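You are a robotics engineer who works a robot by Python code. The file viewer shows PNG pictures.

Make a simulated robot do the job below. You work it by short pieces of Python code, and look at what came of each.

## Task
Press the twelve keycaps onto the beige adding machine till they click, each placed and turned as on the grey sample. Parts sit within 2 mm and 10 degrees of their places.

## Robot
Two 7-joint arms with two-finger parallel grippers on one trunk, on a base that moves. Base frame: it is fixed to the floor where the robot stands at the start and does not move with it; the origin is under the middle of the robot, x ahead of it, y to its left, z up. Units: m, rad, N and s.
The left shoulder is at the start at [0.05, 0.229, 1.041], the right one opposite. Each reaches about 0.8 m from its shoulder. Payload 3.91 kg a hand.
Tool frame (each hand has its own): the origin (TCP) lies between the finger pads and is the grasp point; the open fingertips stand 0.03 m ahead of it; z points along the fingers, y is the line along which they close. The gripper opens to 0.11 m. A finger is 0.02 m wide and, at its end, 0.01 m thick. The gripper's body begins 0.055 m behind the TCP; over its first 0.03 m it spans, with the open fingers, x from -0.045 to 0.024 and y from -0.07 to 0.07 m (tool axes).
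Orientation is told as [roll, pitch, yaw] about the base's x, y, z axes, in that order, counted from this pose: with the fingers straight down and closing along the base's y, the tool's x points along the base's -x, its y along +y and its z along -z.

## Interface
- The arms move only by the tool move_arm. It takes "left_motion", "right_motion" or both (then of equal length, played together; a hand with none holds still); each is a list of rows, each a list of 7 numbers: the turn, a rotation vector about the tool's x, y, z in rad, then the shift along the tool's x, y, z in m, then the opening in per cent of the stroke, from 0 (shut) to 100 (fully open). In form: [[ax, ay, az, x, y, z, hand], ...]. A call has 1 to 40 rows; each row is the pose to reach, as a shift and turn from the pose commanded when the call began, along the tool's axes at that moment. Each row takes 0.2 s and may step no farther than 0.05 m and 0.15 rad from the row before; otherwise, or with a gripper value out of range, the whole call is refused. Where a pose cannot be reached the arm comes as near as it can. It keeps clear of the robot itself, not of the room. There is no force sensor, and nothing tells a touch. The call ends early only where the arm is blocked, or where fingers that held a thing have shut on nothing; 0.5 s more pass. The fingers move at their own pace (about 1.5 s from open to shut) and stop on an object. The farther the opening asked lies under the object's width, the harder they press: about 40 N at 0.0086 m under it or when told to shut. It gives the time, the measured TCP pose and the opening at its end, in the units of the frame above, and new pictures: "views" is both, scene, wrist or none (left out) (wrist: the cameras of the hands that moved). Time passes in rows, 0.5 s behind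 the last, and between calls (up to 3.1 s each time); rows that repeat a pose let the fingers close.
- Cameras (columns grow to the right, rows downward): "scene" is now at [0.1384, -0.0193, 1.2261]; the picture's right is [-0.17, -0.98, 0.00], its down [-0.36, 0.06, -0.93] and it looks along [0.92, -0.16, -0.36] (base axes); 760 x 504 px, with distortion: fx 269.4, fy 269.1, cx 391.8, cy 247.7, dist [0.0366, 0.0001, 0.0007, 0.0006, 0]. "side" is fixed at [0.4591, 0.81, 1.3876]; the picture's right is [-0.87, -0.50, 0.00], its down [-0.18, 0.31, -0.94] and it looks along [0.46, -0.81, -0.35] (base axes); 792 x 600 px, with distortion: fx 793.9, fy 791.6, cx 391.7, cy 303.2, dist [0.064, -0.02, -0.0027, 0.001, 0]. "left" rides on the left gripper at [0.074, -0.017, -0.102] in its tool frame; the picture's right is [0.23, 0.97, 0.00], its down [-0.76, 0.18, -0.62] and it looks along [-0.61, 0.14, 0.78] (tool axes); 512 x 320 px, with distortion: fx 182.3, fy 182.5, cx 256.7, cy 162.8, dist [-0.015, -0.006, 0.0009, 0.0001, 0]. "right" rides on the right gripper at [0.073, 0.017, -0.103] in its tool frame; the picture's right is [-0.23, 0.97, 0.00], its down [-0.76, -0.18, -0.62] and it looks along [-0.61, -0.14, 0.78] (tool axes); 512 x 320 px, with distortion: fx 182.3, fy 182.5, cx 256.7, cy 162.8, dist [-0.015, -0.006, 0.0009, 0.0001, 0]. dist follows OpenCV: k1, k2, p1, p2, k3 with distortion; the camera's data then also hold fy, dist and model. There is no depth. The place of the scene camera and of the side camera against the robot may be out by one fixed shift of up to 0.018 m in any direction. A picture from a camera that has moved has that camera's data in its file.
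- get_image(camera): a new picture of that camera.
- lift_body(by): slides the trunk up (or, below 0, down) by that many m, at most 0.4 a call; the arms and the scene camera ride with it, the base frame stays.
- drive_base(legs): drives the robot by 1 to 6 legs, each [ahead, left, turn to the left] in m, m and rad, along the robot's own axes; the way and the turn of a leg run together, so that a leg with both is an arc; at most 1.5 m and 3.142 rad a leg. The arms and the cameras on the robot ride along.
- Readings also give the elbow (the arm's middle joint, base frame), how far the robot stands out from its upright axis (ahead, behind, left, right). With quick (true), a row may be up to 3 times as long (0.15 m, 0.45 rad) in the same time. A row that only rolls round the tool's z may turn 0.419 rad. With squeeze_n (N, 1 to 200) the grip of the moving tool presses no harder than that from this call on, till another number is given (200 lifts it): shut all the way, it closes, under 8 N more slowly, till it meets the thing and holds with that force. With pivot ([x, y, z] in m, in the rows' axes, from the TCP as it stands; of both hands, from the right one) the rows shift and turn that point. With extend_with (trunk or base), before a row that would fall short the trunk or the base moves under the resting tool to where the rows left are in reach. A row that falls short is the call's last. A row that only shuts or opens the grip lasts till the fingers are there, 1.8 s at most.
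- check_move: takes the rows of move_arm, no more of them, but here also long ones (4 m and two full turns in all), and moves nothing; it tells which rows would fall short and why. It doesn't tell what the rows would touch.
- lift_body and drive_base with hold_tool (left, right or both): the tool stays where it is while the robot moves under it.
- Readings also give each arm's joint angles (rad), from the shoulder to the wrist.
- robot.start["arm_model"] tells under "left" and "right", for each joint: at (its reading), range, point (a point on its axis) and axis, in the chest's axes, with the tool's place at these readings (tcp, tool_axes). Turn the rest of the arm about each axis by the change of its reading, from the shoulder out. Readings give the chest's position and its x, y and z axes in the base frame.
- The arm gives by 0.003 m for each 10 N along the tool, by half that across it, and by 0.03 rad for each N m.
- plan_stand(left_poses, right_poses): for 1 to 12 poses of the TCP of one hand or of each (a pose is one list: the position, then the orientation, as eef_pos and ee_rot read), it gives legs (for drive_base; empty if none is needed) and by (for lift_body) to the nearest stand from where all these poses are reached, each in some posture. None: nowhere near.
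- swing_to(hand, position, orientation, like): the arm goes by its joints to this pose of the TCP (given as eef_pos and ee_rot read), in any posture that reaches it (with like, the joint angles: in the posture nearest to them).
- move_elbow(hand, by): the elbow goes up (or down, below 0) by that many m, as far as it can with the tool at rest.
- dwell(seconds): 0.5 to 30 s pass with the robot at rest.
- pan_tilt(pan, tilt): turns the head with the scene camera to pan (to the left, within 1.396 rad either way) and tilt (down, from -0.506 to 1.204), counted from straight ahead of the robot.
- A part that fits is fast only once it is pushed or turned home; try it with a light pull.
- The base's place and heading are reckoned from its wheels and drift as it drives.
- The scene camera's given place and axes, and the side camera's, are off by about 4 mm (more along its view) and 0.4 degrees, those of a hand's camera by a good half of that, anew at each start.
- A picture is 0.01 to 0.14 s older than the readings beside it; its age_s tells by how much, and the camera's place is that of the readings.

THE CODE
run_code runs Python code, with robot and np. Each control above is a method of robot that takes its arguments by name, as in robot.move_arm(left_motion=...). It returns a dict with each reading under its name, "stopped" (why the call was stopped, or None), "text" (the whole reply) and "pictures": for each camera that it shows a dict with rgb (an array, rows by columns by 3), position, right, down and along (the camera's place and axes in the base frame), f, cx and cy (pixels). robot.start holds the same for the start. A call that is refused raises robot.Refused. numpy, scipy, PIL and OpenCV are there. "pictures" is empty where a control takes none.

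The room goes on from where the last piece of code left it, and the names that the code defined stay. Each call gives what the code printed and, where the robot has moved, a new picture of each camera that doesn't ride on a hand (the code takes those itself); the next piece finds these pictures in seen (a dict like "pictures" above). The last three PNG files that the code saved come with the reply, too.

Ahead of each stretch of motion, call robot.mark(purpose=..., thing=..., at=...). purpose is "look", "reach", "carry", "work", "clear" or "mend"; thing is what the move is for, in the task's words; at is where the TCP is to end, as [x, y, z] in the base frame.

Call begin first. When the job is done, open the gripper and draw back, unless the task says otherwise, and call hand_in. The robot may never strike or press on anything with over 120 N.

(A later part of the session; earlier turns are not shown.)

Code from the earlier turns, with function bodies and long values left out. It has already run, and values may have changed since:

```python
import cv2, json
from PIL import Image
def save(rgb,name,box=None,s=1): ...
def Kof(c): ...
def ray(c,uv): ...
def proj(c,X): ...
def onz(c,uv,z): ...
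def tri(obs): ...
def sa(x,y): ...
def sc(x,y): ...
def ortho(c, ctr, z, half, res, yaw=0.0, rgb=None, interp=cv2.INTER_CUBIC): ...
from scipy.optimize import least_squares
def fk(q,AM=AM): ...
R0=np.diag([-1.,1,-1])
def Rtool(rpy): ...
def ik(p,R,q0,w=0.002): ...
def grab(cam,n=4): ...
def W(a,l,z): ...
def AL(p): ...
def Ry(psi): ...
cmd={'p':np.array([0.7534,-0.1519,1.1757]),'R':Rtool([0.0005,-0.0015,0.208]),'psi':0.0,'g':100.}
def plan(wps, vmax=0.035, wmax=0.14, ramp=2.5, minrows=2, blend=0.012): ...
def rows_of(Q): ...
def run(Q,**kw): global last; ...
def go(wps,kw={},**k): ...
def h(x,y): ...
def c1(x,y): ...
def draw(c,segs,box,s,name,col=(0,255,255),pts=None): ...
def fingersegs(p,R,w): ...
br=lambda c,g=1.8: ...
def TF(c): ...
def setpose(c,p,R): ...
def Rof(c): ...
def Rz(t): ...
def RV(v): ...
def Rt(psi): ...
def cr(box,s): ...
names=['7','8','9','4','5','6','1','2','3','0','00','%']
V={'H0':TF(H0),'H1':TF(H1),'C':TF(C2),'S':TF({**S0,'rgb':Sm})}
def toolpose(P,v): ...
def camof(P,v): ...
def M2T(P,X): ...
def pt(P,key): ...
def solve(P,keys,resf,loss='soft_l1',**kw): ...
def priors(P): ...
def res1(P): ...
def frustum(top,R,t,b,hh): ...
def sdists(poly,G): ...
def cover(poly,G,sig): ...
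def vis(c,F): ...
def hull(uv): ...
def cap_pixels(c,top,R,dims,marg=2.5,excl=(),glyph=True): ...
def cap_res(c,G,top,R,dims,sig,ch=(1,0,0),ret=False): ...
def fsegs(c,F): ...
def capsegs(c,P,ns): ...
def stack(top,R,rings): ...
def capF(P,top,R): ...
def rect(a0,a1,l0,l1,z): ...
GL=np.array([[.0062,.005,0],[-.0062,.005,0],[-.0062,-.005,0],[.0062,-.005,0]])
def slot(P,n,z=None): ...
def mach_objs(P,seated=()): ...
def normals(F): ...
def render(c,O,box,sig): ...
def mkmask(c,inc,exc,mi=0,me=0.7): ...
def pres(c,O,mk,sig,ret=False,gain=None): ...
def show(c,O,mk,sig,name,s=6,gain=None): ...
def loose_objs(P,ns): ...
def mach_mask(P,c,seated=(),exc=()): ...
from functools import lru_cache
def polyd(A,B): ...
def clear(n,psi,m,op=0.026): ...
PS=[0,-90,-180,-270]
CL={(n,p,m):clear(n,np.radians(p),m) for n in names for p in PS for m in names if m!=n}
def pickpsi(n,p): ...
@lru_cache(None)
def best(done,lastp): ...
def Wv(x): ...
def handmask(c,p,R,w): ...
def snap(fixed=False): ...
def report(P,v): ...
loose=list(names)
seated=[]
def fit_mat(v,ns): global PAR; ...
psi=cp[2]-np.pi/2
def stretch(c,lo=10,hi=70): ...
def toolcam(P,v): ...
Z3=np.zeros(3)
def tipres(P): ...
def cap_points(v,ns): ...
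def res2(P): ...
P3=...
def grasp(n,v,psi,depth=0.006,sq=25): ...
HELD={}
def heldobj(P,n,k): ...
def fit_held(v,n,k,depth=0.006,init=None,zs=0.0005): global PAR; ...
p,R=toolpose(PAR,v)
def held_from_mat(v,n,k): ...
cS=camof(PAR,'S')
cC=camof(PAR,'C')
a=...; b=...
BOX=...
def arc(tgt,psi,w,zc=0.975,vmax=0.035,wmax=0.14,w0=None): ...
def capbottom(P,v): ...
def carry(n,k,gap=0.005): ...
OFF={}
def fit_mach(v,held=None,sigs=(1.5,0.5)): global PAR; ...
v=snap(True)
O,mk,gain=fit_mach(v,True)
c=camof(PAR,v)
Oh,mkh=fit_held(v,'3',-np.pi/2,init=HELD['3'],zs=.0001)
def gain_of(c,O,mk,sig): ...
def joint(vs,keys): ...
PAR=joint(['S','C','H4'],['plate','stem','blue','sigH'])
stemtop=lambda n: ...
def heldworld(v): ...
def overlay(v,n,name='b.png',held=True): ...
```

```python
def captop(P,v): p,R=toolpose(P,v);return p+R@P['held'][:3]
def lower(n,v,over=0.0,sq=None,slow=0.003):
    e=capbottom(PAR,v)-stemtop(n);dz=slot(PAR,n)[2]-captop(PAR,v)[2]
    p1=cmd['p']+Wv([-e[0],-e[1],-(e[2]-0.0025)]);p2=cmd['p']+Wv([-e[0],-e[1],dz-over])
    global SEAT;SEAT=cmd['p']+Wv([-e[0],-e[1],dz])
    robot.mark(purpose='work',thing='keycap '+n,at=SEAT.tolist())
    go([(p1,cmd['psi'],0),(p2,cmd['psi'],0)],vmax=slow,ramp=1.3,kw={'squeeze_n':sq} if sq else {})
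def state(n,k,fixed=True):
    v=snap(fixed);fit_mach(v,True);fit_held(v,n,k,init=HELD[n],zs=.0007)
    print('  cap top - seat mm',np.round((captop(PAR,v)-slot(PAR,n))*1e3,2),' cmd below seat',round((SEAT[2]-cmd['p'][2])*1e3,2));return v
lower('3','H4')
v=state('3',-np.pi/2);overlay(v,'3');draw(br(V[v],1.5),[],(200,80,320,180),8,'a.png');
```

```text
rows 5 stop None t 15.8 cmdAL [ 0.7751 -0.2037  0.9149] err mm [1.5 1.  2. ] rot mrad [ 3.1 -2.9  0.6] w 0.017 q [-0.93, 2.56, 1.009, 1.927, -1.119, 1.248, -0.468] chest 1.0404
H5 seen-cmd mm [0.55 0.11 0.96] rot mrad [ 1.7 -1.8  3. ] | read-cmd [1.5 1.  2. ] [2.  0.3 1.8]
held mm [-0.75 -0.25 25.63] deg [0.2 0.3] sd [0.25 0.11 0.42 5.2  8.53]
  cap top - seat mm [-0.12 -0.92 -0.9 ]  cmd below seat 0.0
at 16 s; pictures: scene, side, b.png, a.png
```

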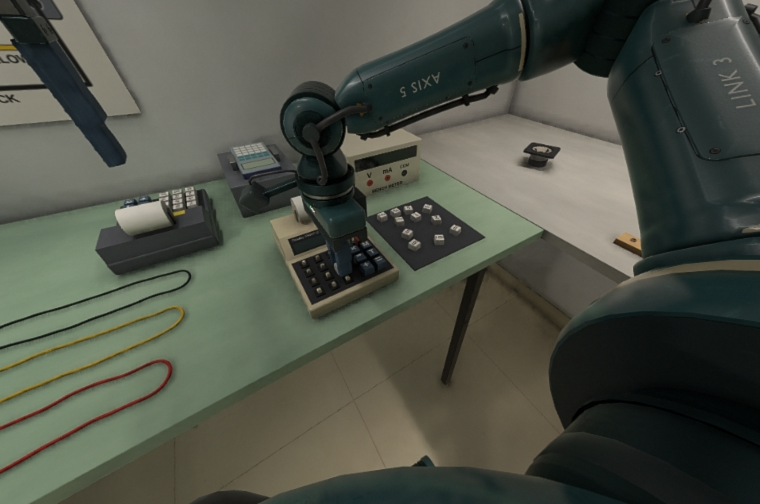

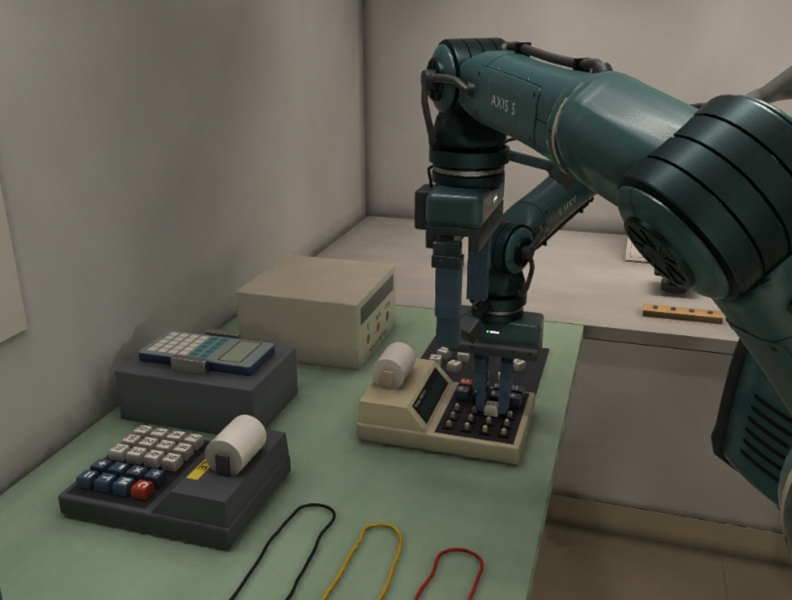

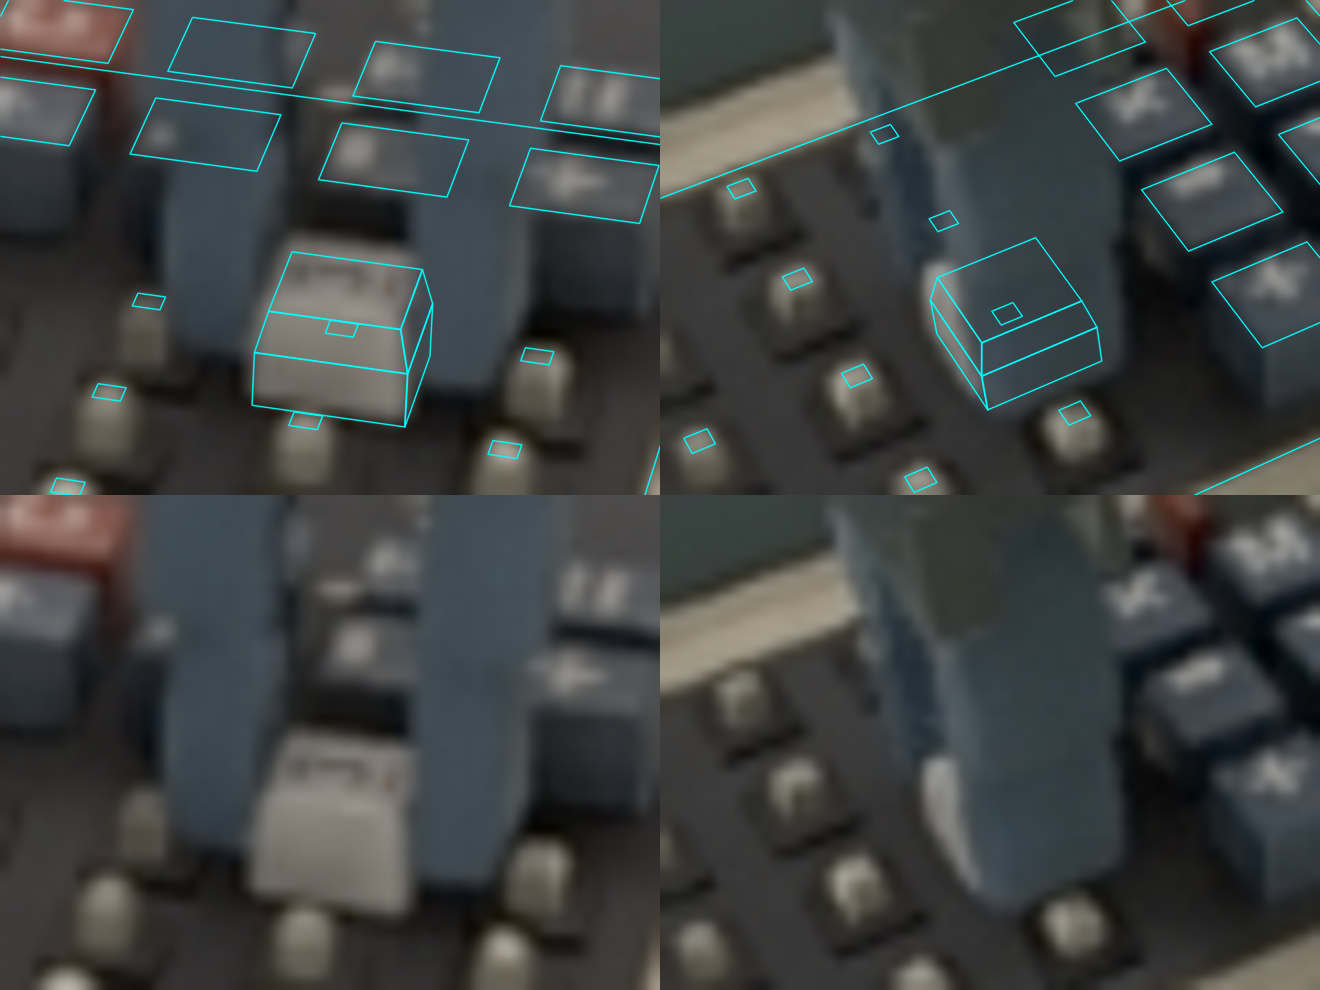

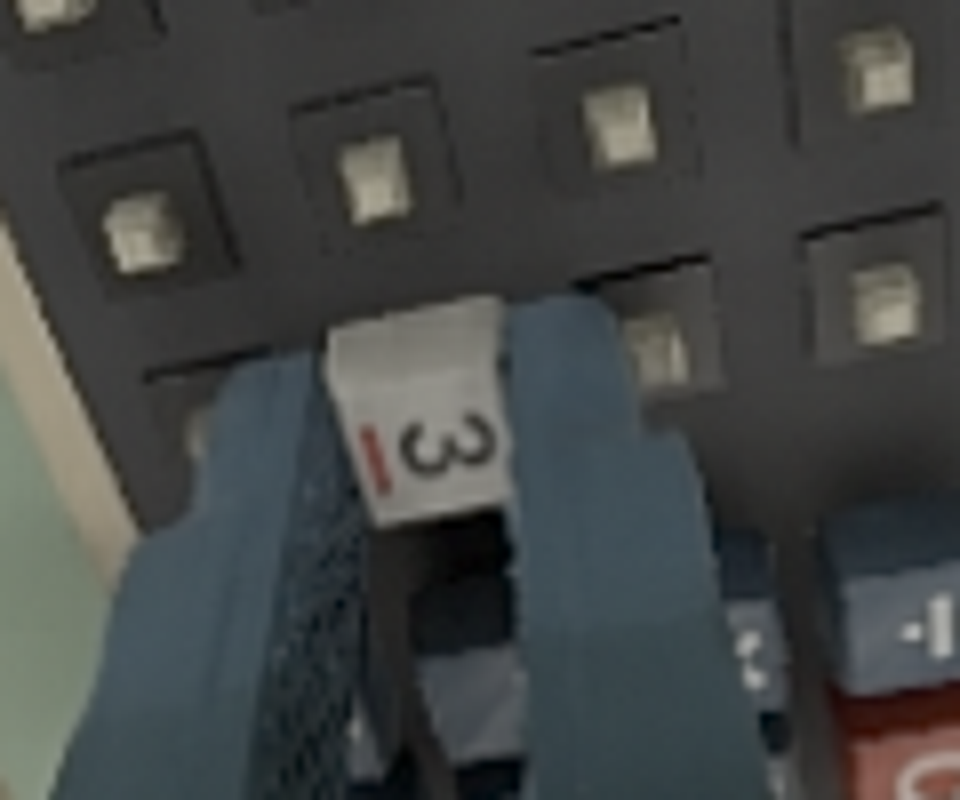

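```python
from scipy.ndimage import map_coordinates
def slip(v0,v1,n):
    c=toolcam(PAR,v0);x=HELD[n];g=np.array([[a,b,0] for a in np.linspace(-.0062,.0062,24) for b in np.linspace(-.0062,.0048,22)])+x[:3]
    def samp(v,dz,dy):
        uv=proj(c,g+[0,dy,dz]);I=map_coordinates(cv2.GaussianBlur(V[v]['rgb'][...,1],(0,0),.6),uv.T[::-1],order=3);return I
    I0=samp(v0,0,0)
    def rf(d):
        I=samp(v1,d[0],d[1]);A=np.c_[I0,np.ones(len(I0)),g[:,:2]];return A@np.linalg.lstsq(A,I,rcond=None)[0]-I
    return least_squares(rf,[1e-4,1e-4],x_scale=1e-3,diff_step=None).x
def state(n,v0,fixed=True):
    v=snap(fixed);fit_mach(v,True);s=slip(v0,v,n);PAR['held']=HELD[n].copy();PAR['held'][2]+=s[0]
    print('  slip',np.round(s*1e3,2),'cap top - seat mm',np.round((captop(PAR,v)-slot(PAR,n))*1e3,2),' cmd below seat',round((SEAT[2]-cmd['p'][2])*1e3,2));return v
print(slip('H3','H4','3'),slip('H4','H5','3'))
PAR['held']=HELD['3'].copy();print((captop(PAR,'H5')-slot(PAR,'3'))*1e3)
robot.mark(purpose='work',thing='keycap 3',at=SEAT.tolist())
go([(SEAT-[0,0,0.006],cmd['psi'],0)],vmax=0.0025,ramp=1.3,kw={'squeeze_n':40})
v=state('3','H4');overlay(v,'3');draw(br(V[v],1.5),[],(200,80,320,180),8,'a.png');
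```

```text
[ 0. -0.] [0. 0.]
[ 0.1024 -0.3043  0.6641]
rows 3 stop None t 16.6 cmdAL [ 0.7751 -0.2037  0.9089] err mm [1.1 0.7 6.9] rot mrad [-1.9 -7.  -1.4] w 0.0171 q [-0.93, 2.564, 1.005, 1.927, -1.122, 1.244, -0.466] chest 1.0397
H6 seen-cmd mm [0.36 0.14 6.01] rot mrad [ 0.2 -5.9  3.4] | read-cmd [1.1 0.7 6.9] [1.7 1.8 6. ]
  slip [0.   0.01] cap top - seat mm [ 0.01 -0.31 -0.29]  cmd below seat 6.0
at 17 s; pictures: scene, side, b.png, a.png
```

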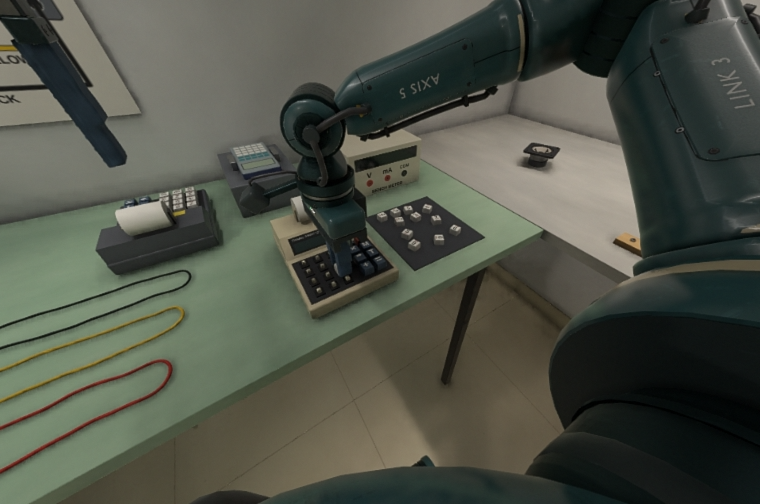

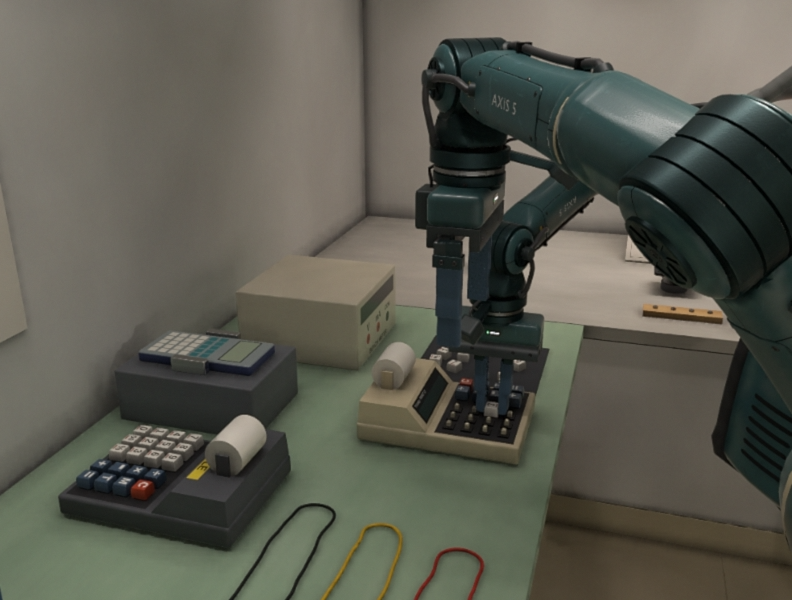

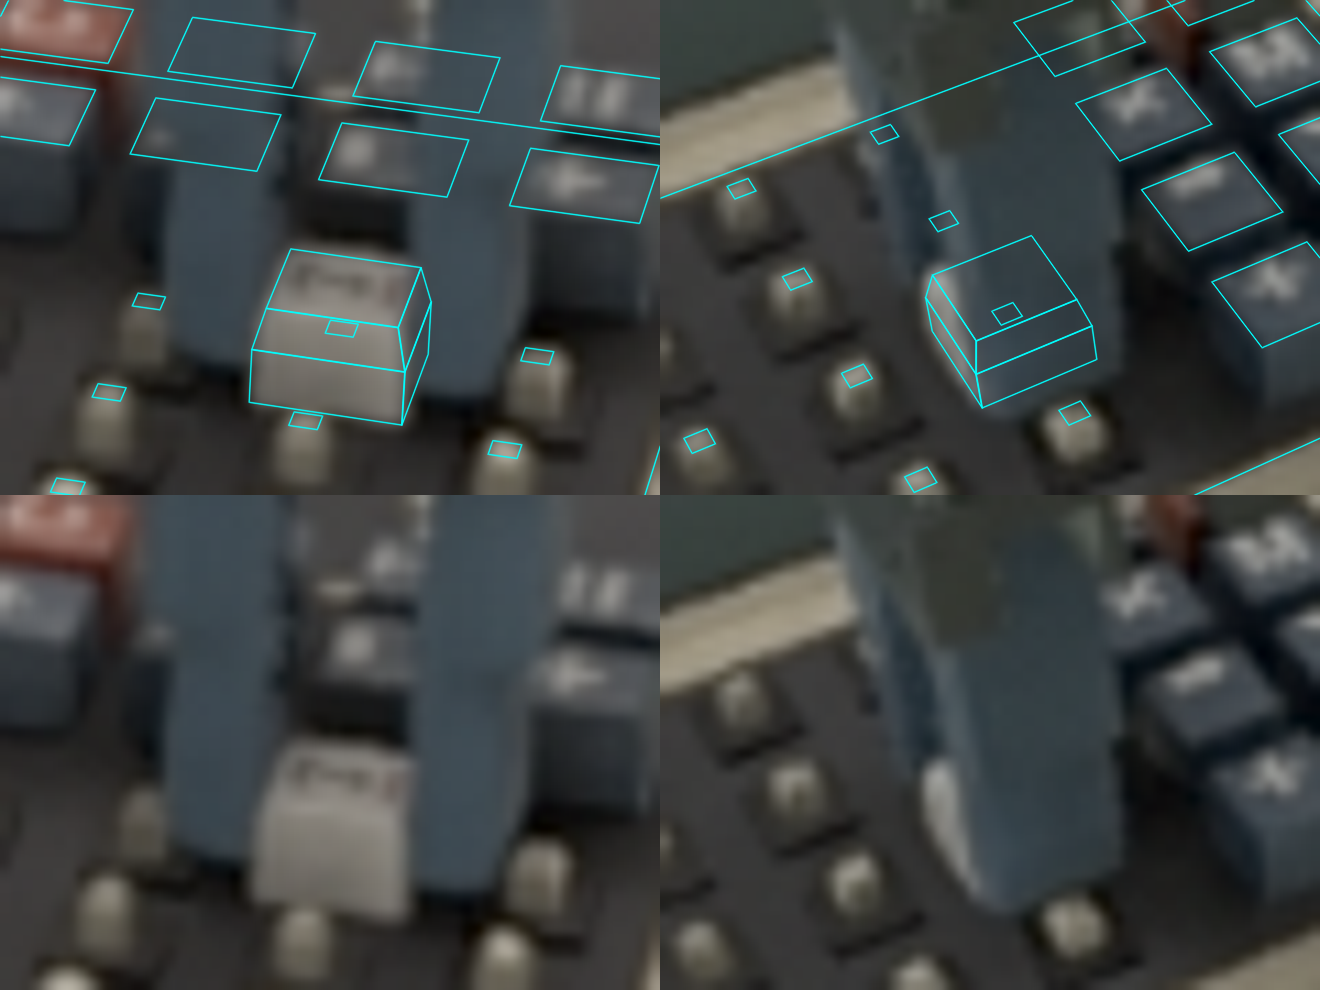

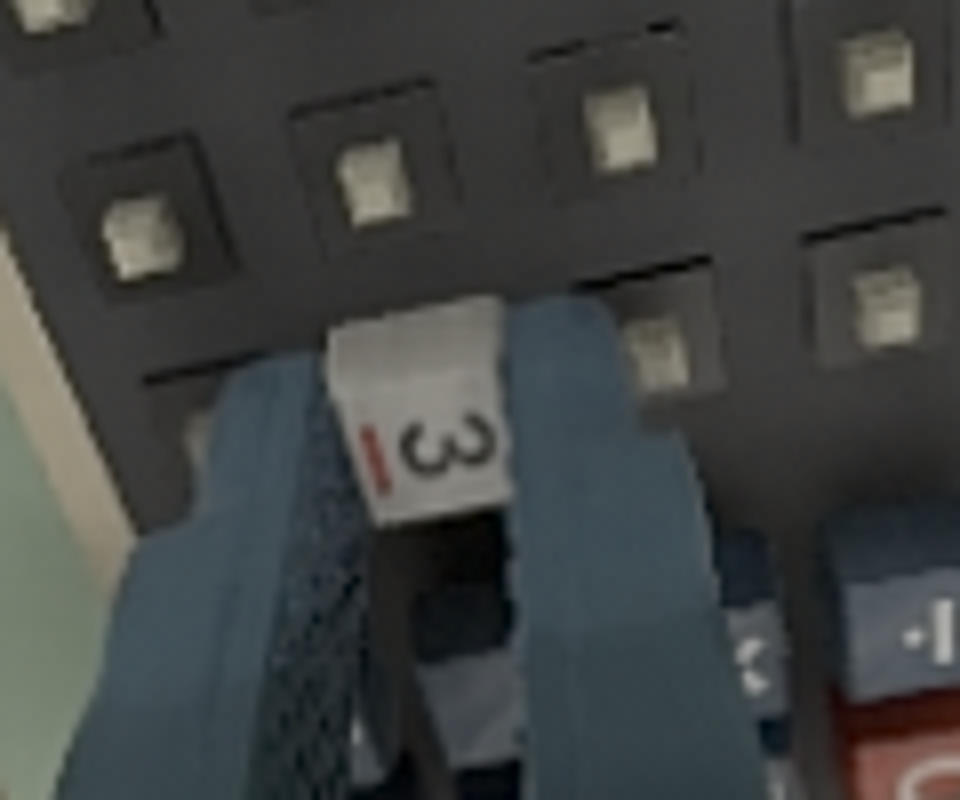

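```python
robot.mark(purpose='work',thing='keycap 3 (light pull)',at=(SEAT+[0,0,0.0012]).tolist())
go([(SEAT+[0,0,0.0012],cmd['psi'],0)],vmax=0.004,ramp=1.3)
v=state('3','H4');overlay(v,'3')
print(np.abs(V['S'+v[1:]]['rgb']-V['S4']['rgb'])[440:470,360:520].max())
```

```text
rows 3 stop None t 17.4 cmdAL [ 0.7751 -0.2037  0.9161] err mm [ 1.3  0.7 -0.2] rot mrad [ 1.1 -4.   0.6] w 0.0171 q [-0.927, 2.564, 1.004, 1.927, -1.117, 1.246, -0.468] chest 1.0407
H7 seen-cmd mm [ 0.61  0.14 -1.15] rot mrad [-0.1  0.2  3.6] | read-cmd [ 1.3  0.7 -0.2] [-0.2  0.8 -0.9]
  slip [-0.02  0.03] cap top - seat mm [ 0.11 -0.32 -0.23]  cmd below seat -1.2
9.0
at 17 s; pictures: scene, side, b.png
```

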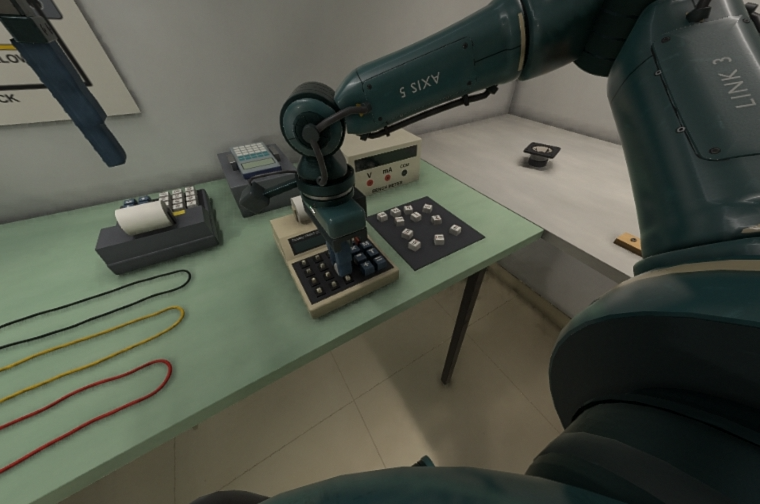

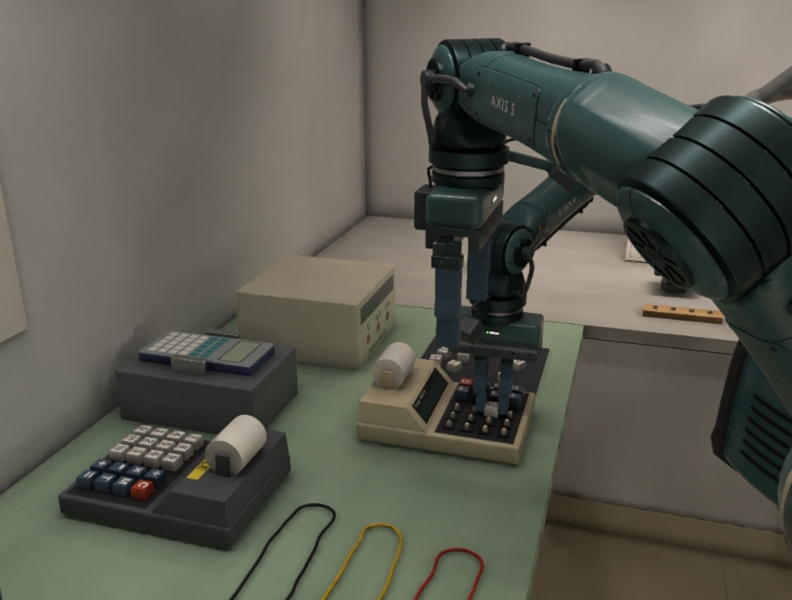

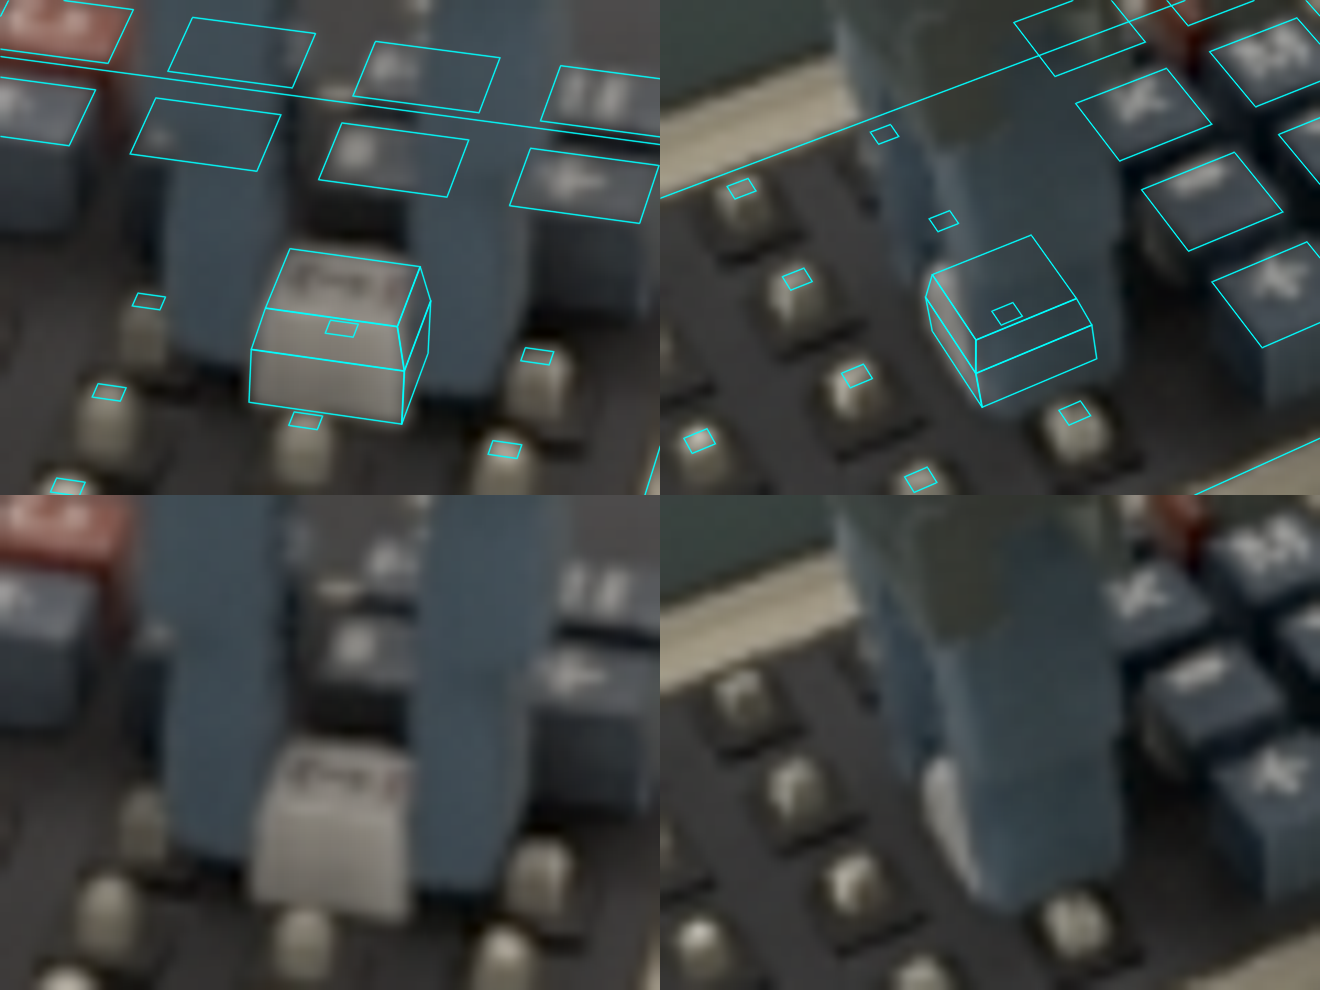

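```python
seated.append('3')
@lru_cache(None)
def best(done,lastp):
    if len(done)==12: return 0,()
    b=(1e9,())
    for n in names:
        if n in done: continue
        i,j=divmod(names.index(n),3)
        for p in PS:
            v=pickpsi(n,p)
            if v is None or (p==-90 and j==0): continue
            cl=min([CL[n,p,m] for m in names if m!=n and m not in done]+[.02])
            if cl<0.003: continue
            nb=[(i,j-1),(i,j+1)] if p%180==0 else [(i-1,j),(i+1,j)]
            k=sum(0<=a<4 and 0<=c<3 and names[a*3+c] in done for a,c in nb)
            c=max(abs(v-lastp),60)/8+(60 if k else 0)+{0:5,-90:0,-180:0,-270:5}[p]+max(0,0.006-cl)*1000
            rest=best(done|frozenset([n]),p)
            if c+rest[0]<b[0]: b=(c+rest[0],((n,p,round(v),round(float(cl)*1e3,1),k),)+rest[1])
    return b
c,ORDER=best(frozenset(seated),-90);print(c,ORDER)
def reach(n,k,release=True):
    cp=PAR['cap'+n];psi=np.radians(pickpsi(n,k))
    tgt=W(cp[0]-.0004,cp[1]-.0004,PAR['capz'][0]+0.04)
    if release:
        robot.mark(purpose='clear',thing='keycap '+seated[-1],at=cmd['p'].tolist())
        run(np.array([np.r_[cmd['p'],cmd['psi'],0.021/.0011]]))
    robot.mark(purpose='reach',thing='keycap '+n,at=W(cp[0],cp[1],PAR['capz'][0]+0.024).tolist())
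    run(arc(tgt,psi,0.026))
    v=snap(True);fit_mat(v,loose);return v,psi
def view_reach(v,n):
    c=camof(PAR,v);p,R=toolpose(PAR,v)
    draw(br(c,1.5),fingersegs(p,R,V[v]['w'])+sum([fsegs(c,o[2][:1]) for o in loose_objs(PAR,loose)[0]],[]),(160,20,360,190),5,'a.png')
n,k=ORDER[0][:2]
v,psi=reach(n,k);cap_points(v,[n]);view_reach(v,n);overlay(v,'3',held=False)
```

```text
223.60795736854635 (('9', -180, -71, 12.3, 0), ('8', -90, -153, 8.1, 0), ('6', -180, -73, 20.0, 0), ('1', -180, -173, 4.3, 0), ('2', -90, -108, 10.0, 0), ('7', -270, -18, 8.2, 0), ('4', -180, -269, 14.0, 0), ('5', -270, -109, 9.1, 2), ('0', -180, -300, 20.0, 0), ('%', 0, -176, 20.0, 0), ('00', -180, -56, 20.0, 2))
rows 1 stop None t 18.0 cmdAL [ 0.7751 -0.2037  0.9161] err mm [1.5 0.8 0.8] rot mrad [ 1.1 -4.   2.6] w 0.0205 q [-0.927, 2.564, 1.005, 1.925, -1.115, 1.248, -0.469] chest 1.041
rows 11 stop None t 20.6 cmdAL [ 0.7808 -0.4514  0.9031] err mm [ 1.  -0.5  0.9] rot mrad [ 1.9  0.6 -5.5] w 0.0258 q [-0.836, 1.929, 0.845, 1.831, -1.346, 1.487, -1.379] chest 1.0413
H8 seen-cmd mm [ 1.03  0.32 -0.06] rot mrad [-0.8 -4.6 -5.7] | read-cmd [ 1.  -0.5  0.9] [ 1.7 -0.6 -0.1]
H8 9 [-0.12 -0.   -0.49] |
at 21 s; pictures: scene, side, a.png, b.png
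```

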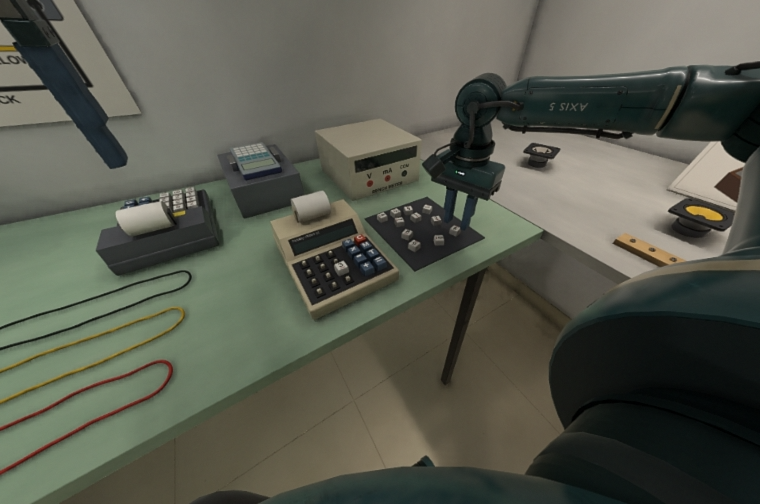

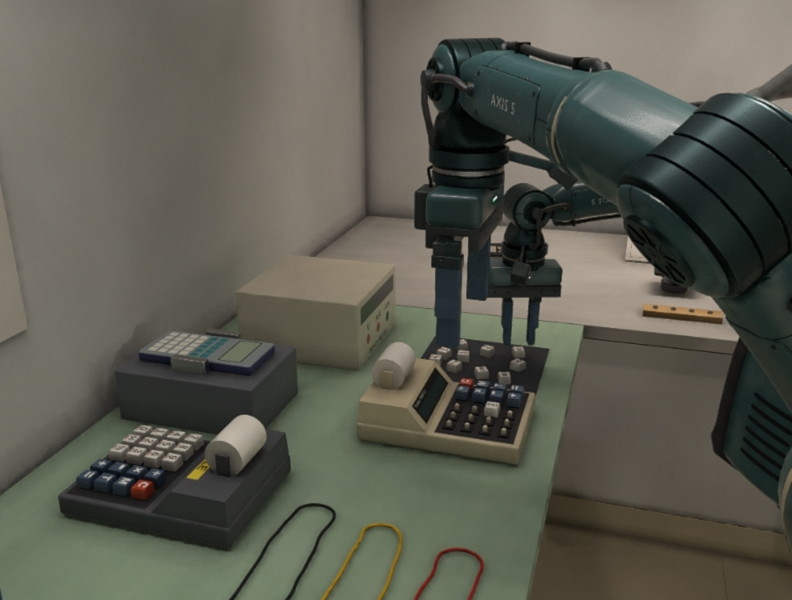

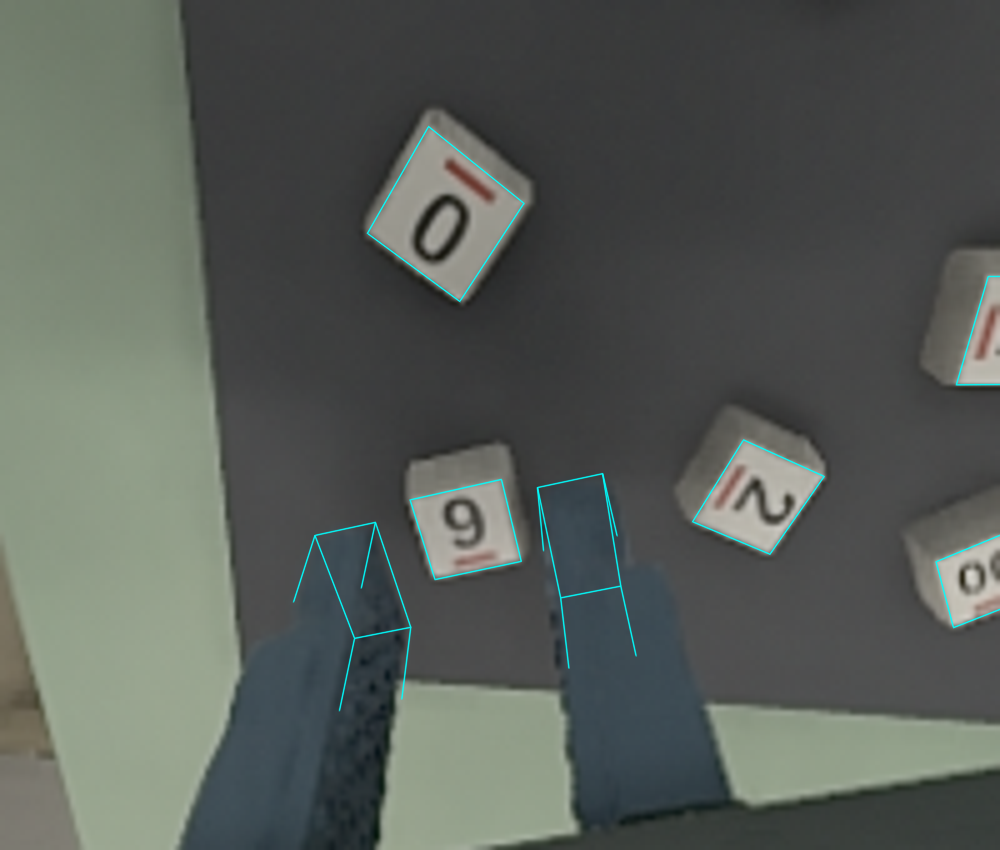

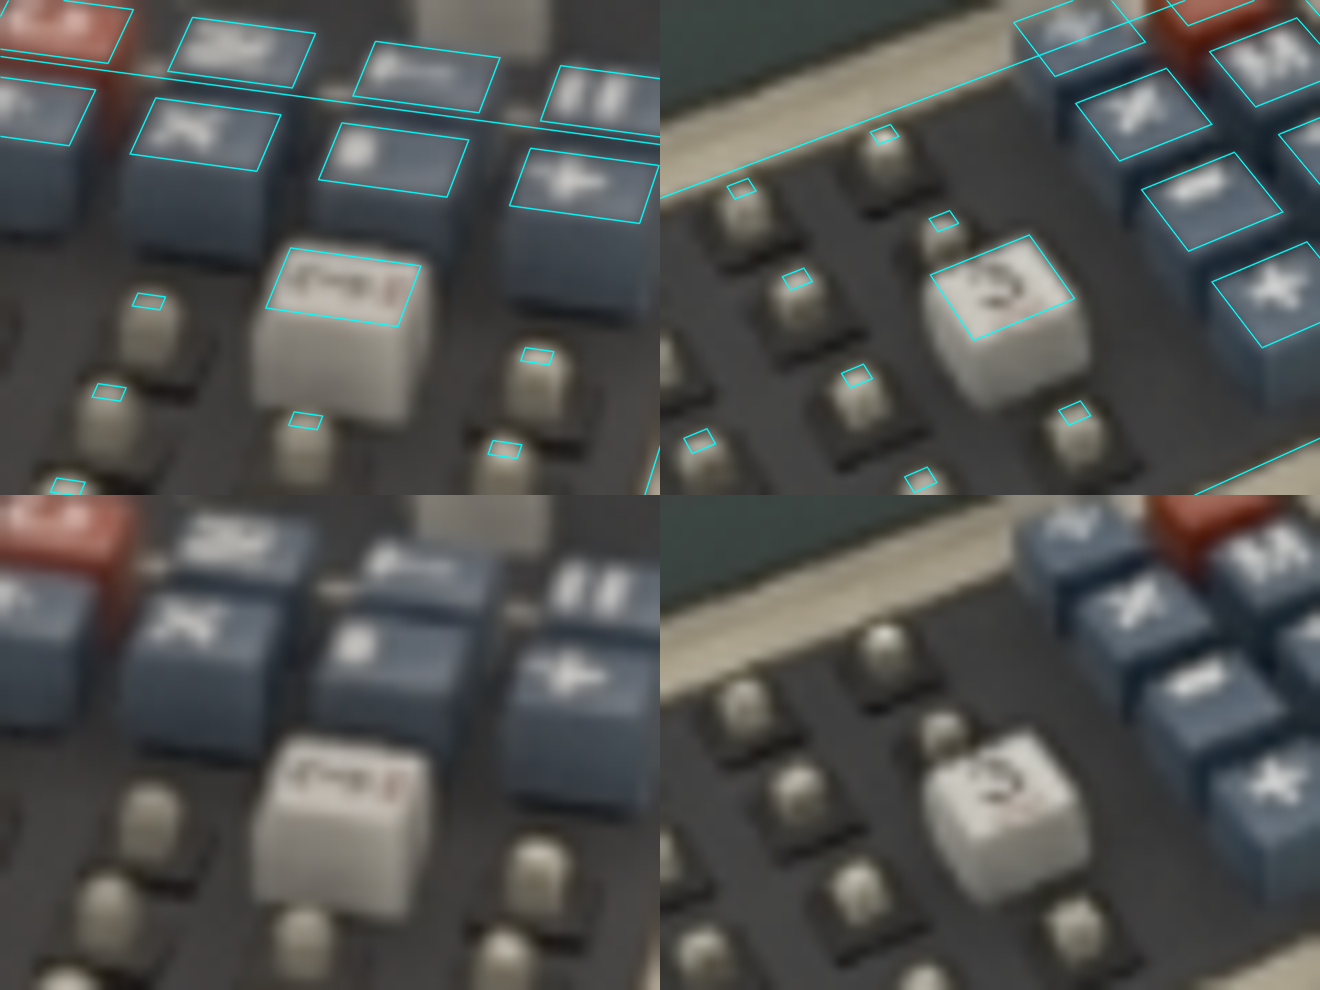

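```python
def pick_carry(n,k,v,psi,depth=0.0057):
    grasp(n,v,psi,depth);assert last['stopped'] is None and 0.0145<last['right_gripper_width']<0.019
    v1=snap();loose.remove(n)
    if len(loose)>=4:
        fit_mat(v1,loose)
    zt=toolpose(PAR,v)[0][2]+V[v1]['cmd'][2]-V[v]['cmd'][2]
    fit_held(v1,n,np.radians(k),depth=0.03-(zt-PAR['capz'][0]),zs=0.00005);HELD[n]=PAR['held'].copy()
    assert np.abs(HELD[n][:2]).max()<0.002
    carry(n,np.radians(k));assert last['stopped'] is None
    v2=snap(True);O,mk,gain=fit_mach(v2,True)
    print('slip',slip(v1,v2,n)*1e3,'cap bottom - stem top mm',np.round((capbottom(PAR,v2)-stemtop(n))*1e3,2))
    show(camof(PAR,v2),O,mk,.5,'c.png',2,gain);overlay(v2,n);draw(br(V[v2],1.5),[],(150,50,370,200),5,'a.png')
    return v2
vh=pick_carry(n,k,v,psi)
```

```text
rows 4 stop None t 22.3 cmdAL [ 0.7801 -0.4513  0.8875] err mm [ 1.7 -0.7  2.3] rot mrad [ 1.2  2.5 -5.5] w 0.0174 q [-0.857, 1.925, 0.824, 1.843, -1.363, 1.449, -1.374] chest 1.0413
H9 seen-cmd mm [0.78 0.58 0.41] rot mrad [-1.1 -2.  -6.8] | read-cmd [ 1.7 -0.7  2.3] [ 0.4 -1.   1.6]
held mm [-0.83  0.14 24.31] deg [-1.4 -0.2] sd [0.08 0.08 0.05 7.24 9.15]
rows 16 stop None t 26.0 cmdAL [ 0.8224 -0.2025  0.9269] err mm [-0.3  0.5 -0.8] rot mrad [ 4.  -0.9  1.7] w 0.0174 q [-1.141, 2.559, 1.246, 1.719, -1.229, 1.445, 1.028] chest 1.0418
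H10 seen-cmd mm [ 0.33 -0.47 -0.45] rot mrad [3.5 1.7 4.2] | read-cmd [-0.3  0.5 -0.8] [ 1.9 -0.4  0.2]
slip [0.0751 0.0121] cap bottom - stem top mm [ 0.22 -0.35  5.55]
at 26 s; pictures: scene, side, c.png, b.png, a.png
```

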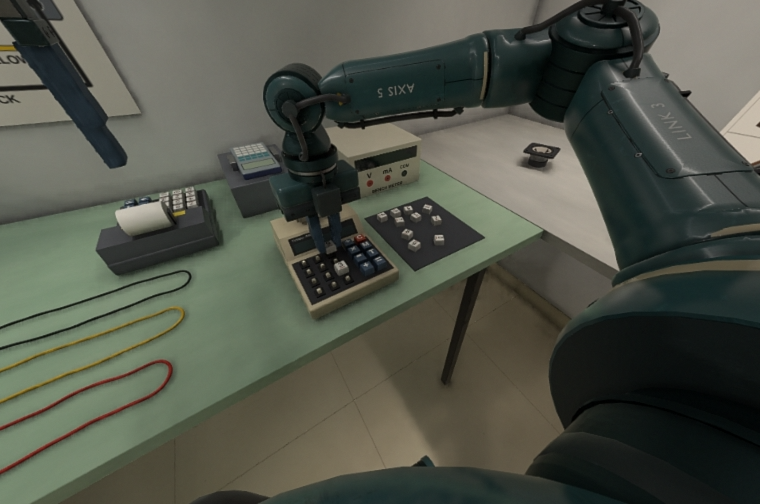

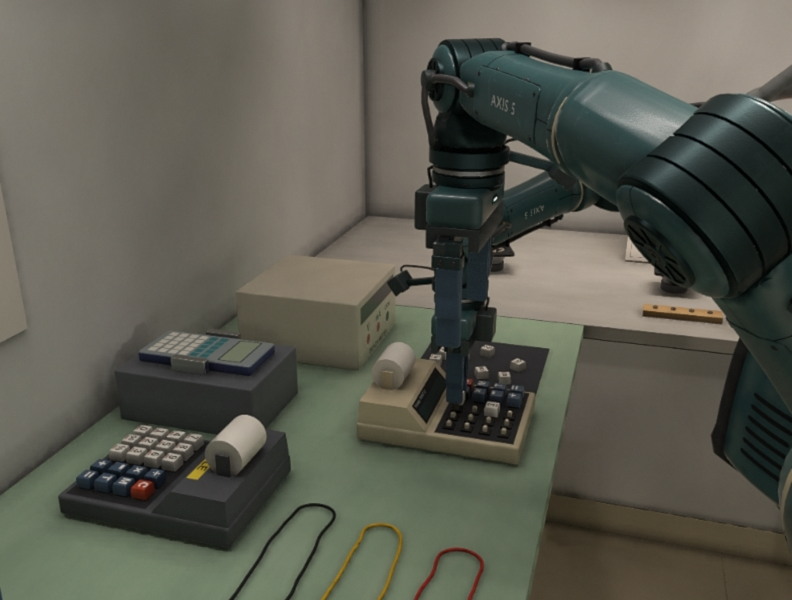

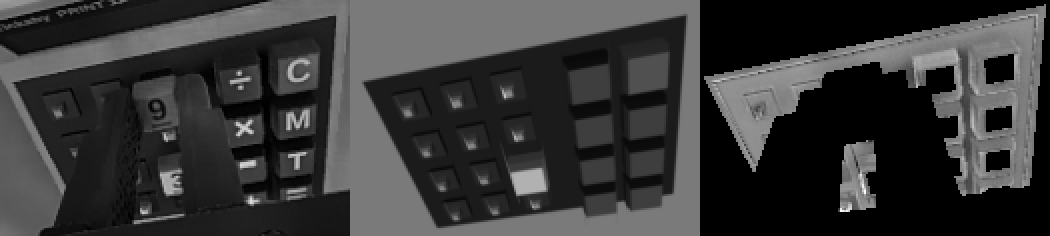

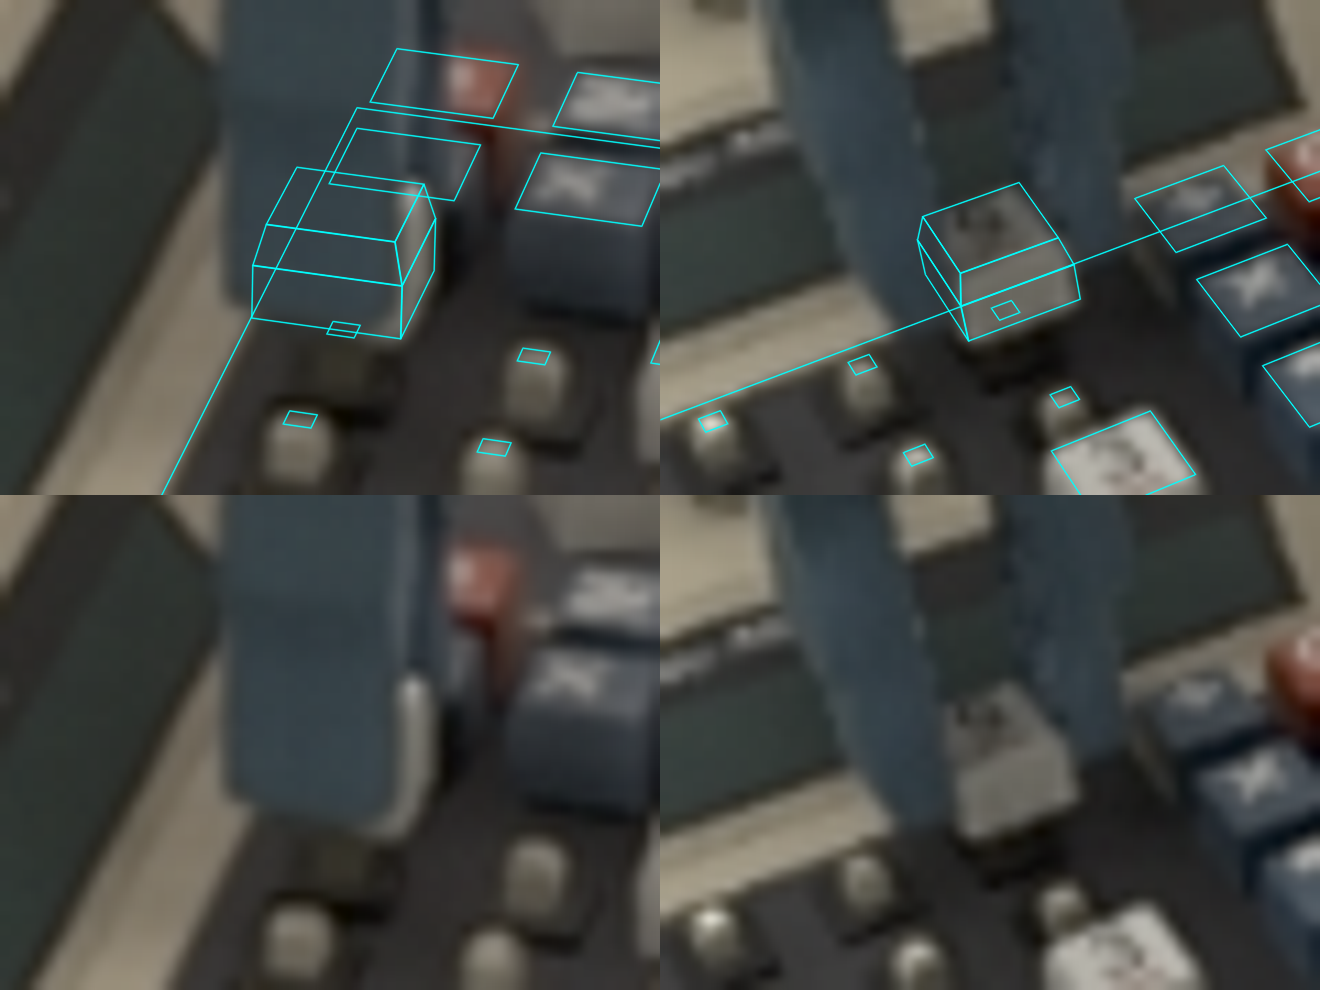

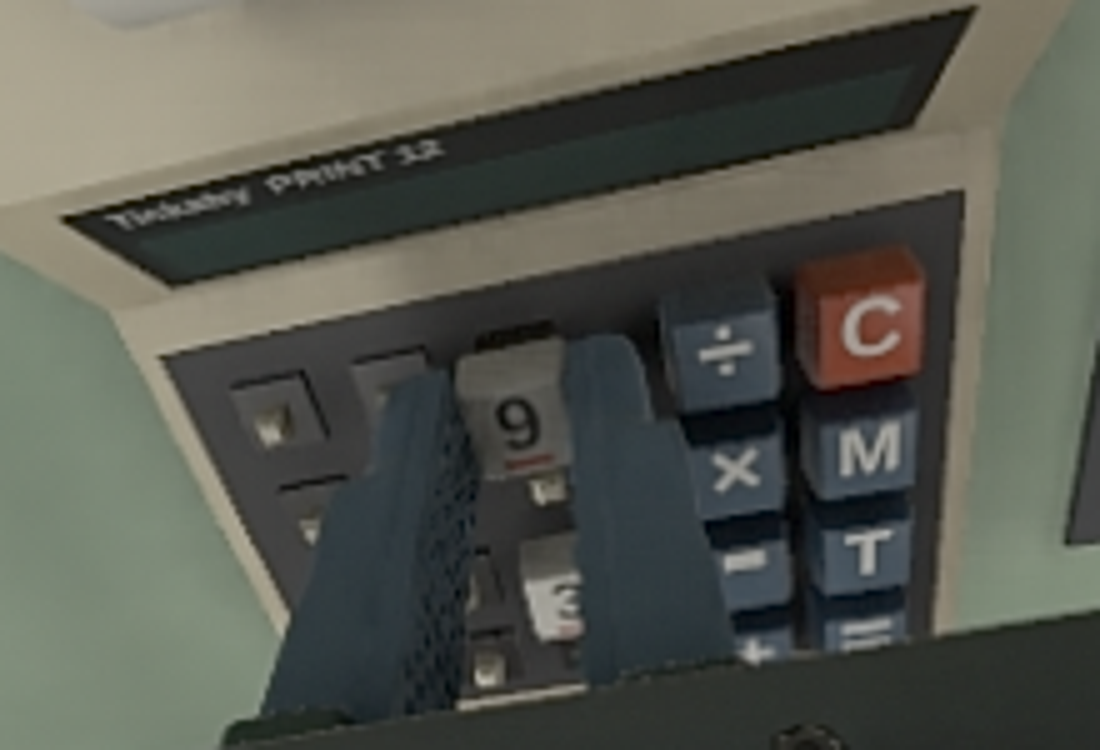

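```python
RES={}
def press_pull(n,vh):
    lower(n,vh,over=0.006,sq=40)
    v=state(n,vh,False);z1=(captop(PAR,v)-slot(PAR,n))[2]
    assert z1<0.001,'not home'
    robot.mark(purpose='work',thing='keycap %s (light pull)'%n,at=(SEAT+[0,0,z1]).tolist())
    go([(SEAT+[0,0,z1+0.0015],cmd['psi'],0)],vmax=0.004,ramp=1.3)
    v=state(n,vh);z2=(captop(PAR,v)-slot(PAR,n))[2]
    RES[n]=(round(z1*1e3,2),round(z2*1e3,2));print('RESULT',n,RES[n])
    assert z2-z1<0.0004,'came up'
    seated.append(n);return v
v=press_pull('9',vh)
n,k=ORDER[1][:2]
v,psi=reach(n,k);cap_points(v,[n]);view_reach(v,n);overlay(v,'6',held=False)
```

```text
rows 7 stop None t 27.5 cmdAL [ 0.8222 -0.2022  0.9099] err mm [0.9 0.3 7.3] rot mrad [ 2.2 -5.9 -0.3] w 0.017 q [-1.152, 2.56, 1.225, 1.73, -1.243, 1.417, 1.033] chest 1.0415
H11 seen-cmd mm [-0.02 -0.38  6.13] rot mrad [ 1.5 -3.7  4.4] | read-cmd [0.9 0.3 7.3] [0.3 0.6 6.8]
  slip [-0.01  0.01] cap top - seat mm [-0.15 -0.01  0.59]  cmd below seat 6.0
rows 3 stop None t 28.4 cmdAL [ 0.8222 -0.2022  0.918 ] err mm [ 1.1  0.3 -0.8] rot mrad [-2.1  2.9 -0.3] w 0.0171 q [-1.147, 2.564, 1.222, 1.726, -1.236, 1.421, 1.033] chest 1.0417
H12 seen-cmd mm [ 0.16 -0.3  -2.11] rot mrad [-1.1  2.4  3.7] | read-cmd [ 1.1  0.3 -0.8] [ 2.5 -1.2 -1.4]
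  slip [-0.08 -0.02] cap top - seat mm [-0.12  0.02  0.52]  cmd below seat -2.09
RESULT 9 (np.float64(0.59), np.float64(0.52))
rows 1 stop None t 29.1 cmdAL [ 0.8222 -0.2022  0.918 ] err mm [1.2 1.2 1.4] rot mrad [-2.1  2.9 -0.3] w 0.0211 q [-1.145, 2.567, 1.225, 1.721, -1.232, 1.422, 1.03] chest 1.042
rows 9 stop None t 31.3 cmdAL [ 0.821  -0.3619  0.9031] err mm [ 0.7 -0.3 -0.9] rot mrad [ 3.6 -0.4  2.5] w 0.0261 q [-0.913, 2.238, 0.853, 1.77, -1.213, 1.339, 0.202] chest 1.0413
H13 seen-cmd mm [ 0.79  0.04 -0.51] rot mrad [ 1.6 -1.   0. ] | read-cmd [ 0.7 -0.3 -0.9] [ 1.2 -0.4 -0. ]
H13 8 [ 5.27 -0.14  8.21] |
at 31 s; pictures: scene, side, a.png, b.png
```

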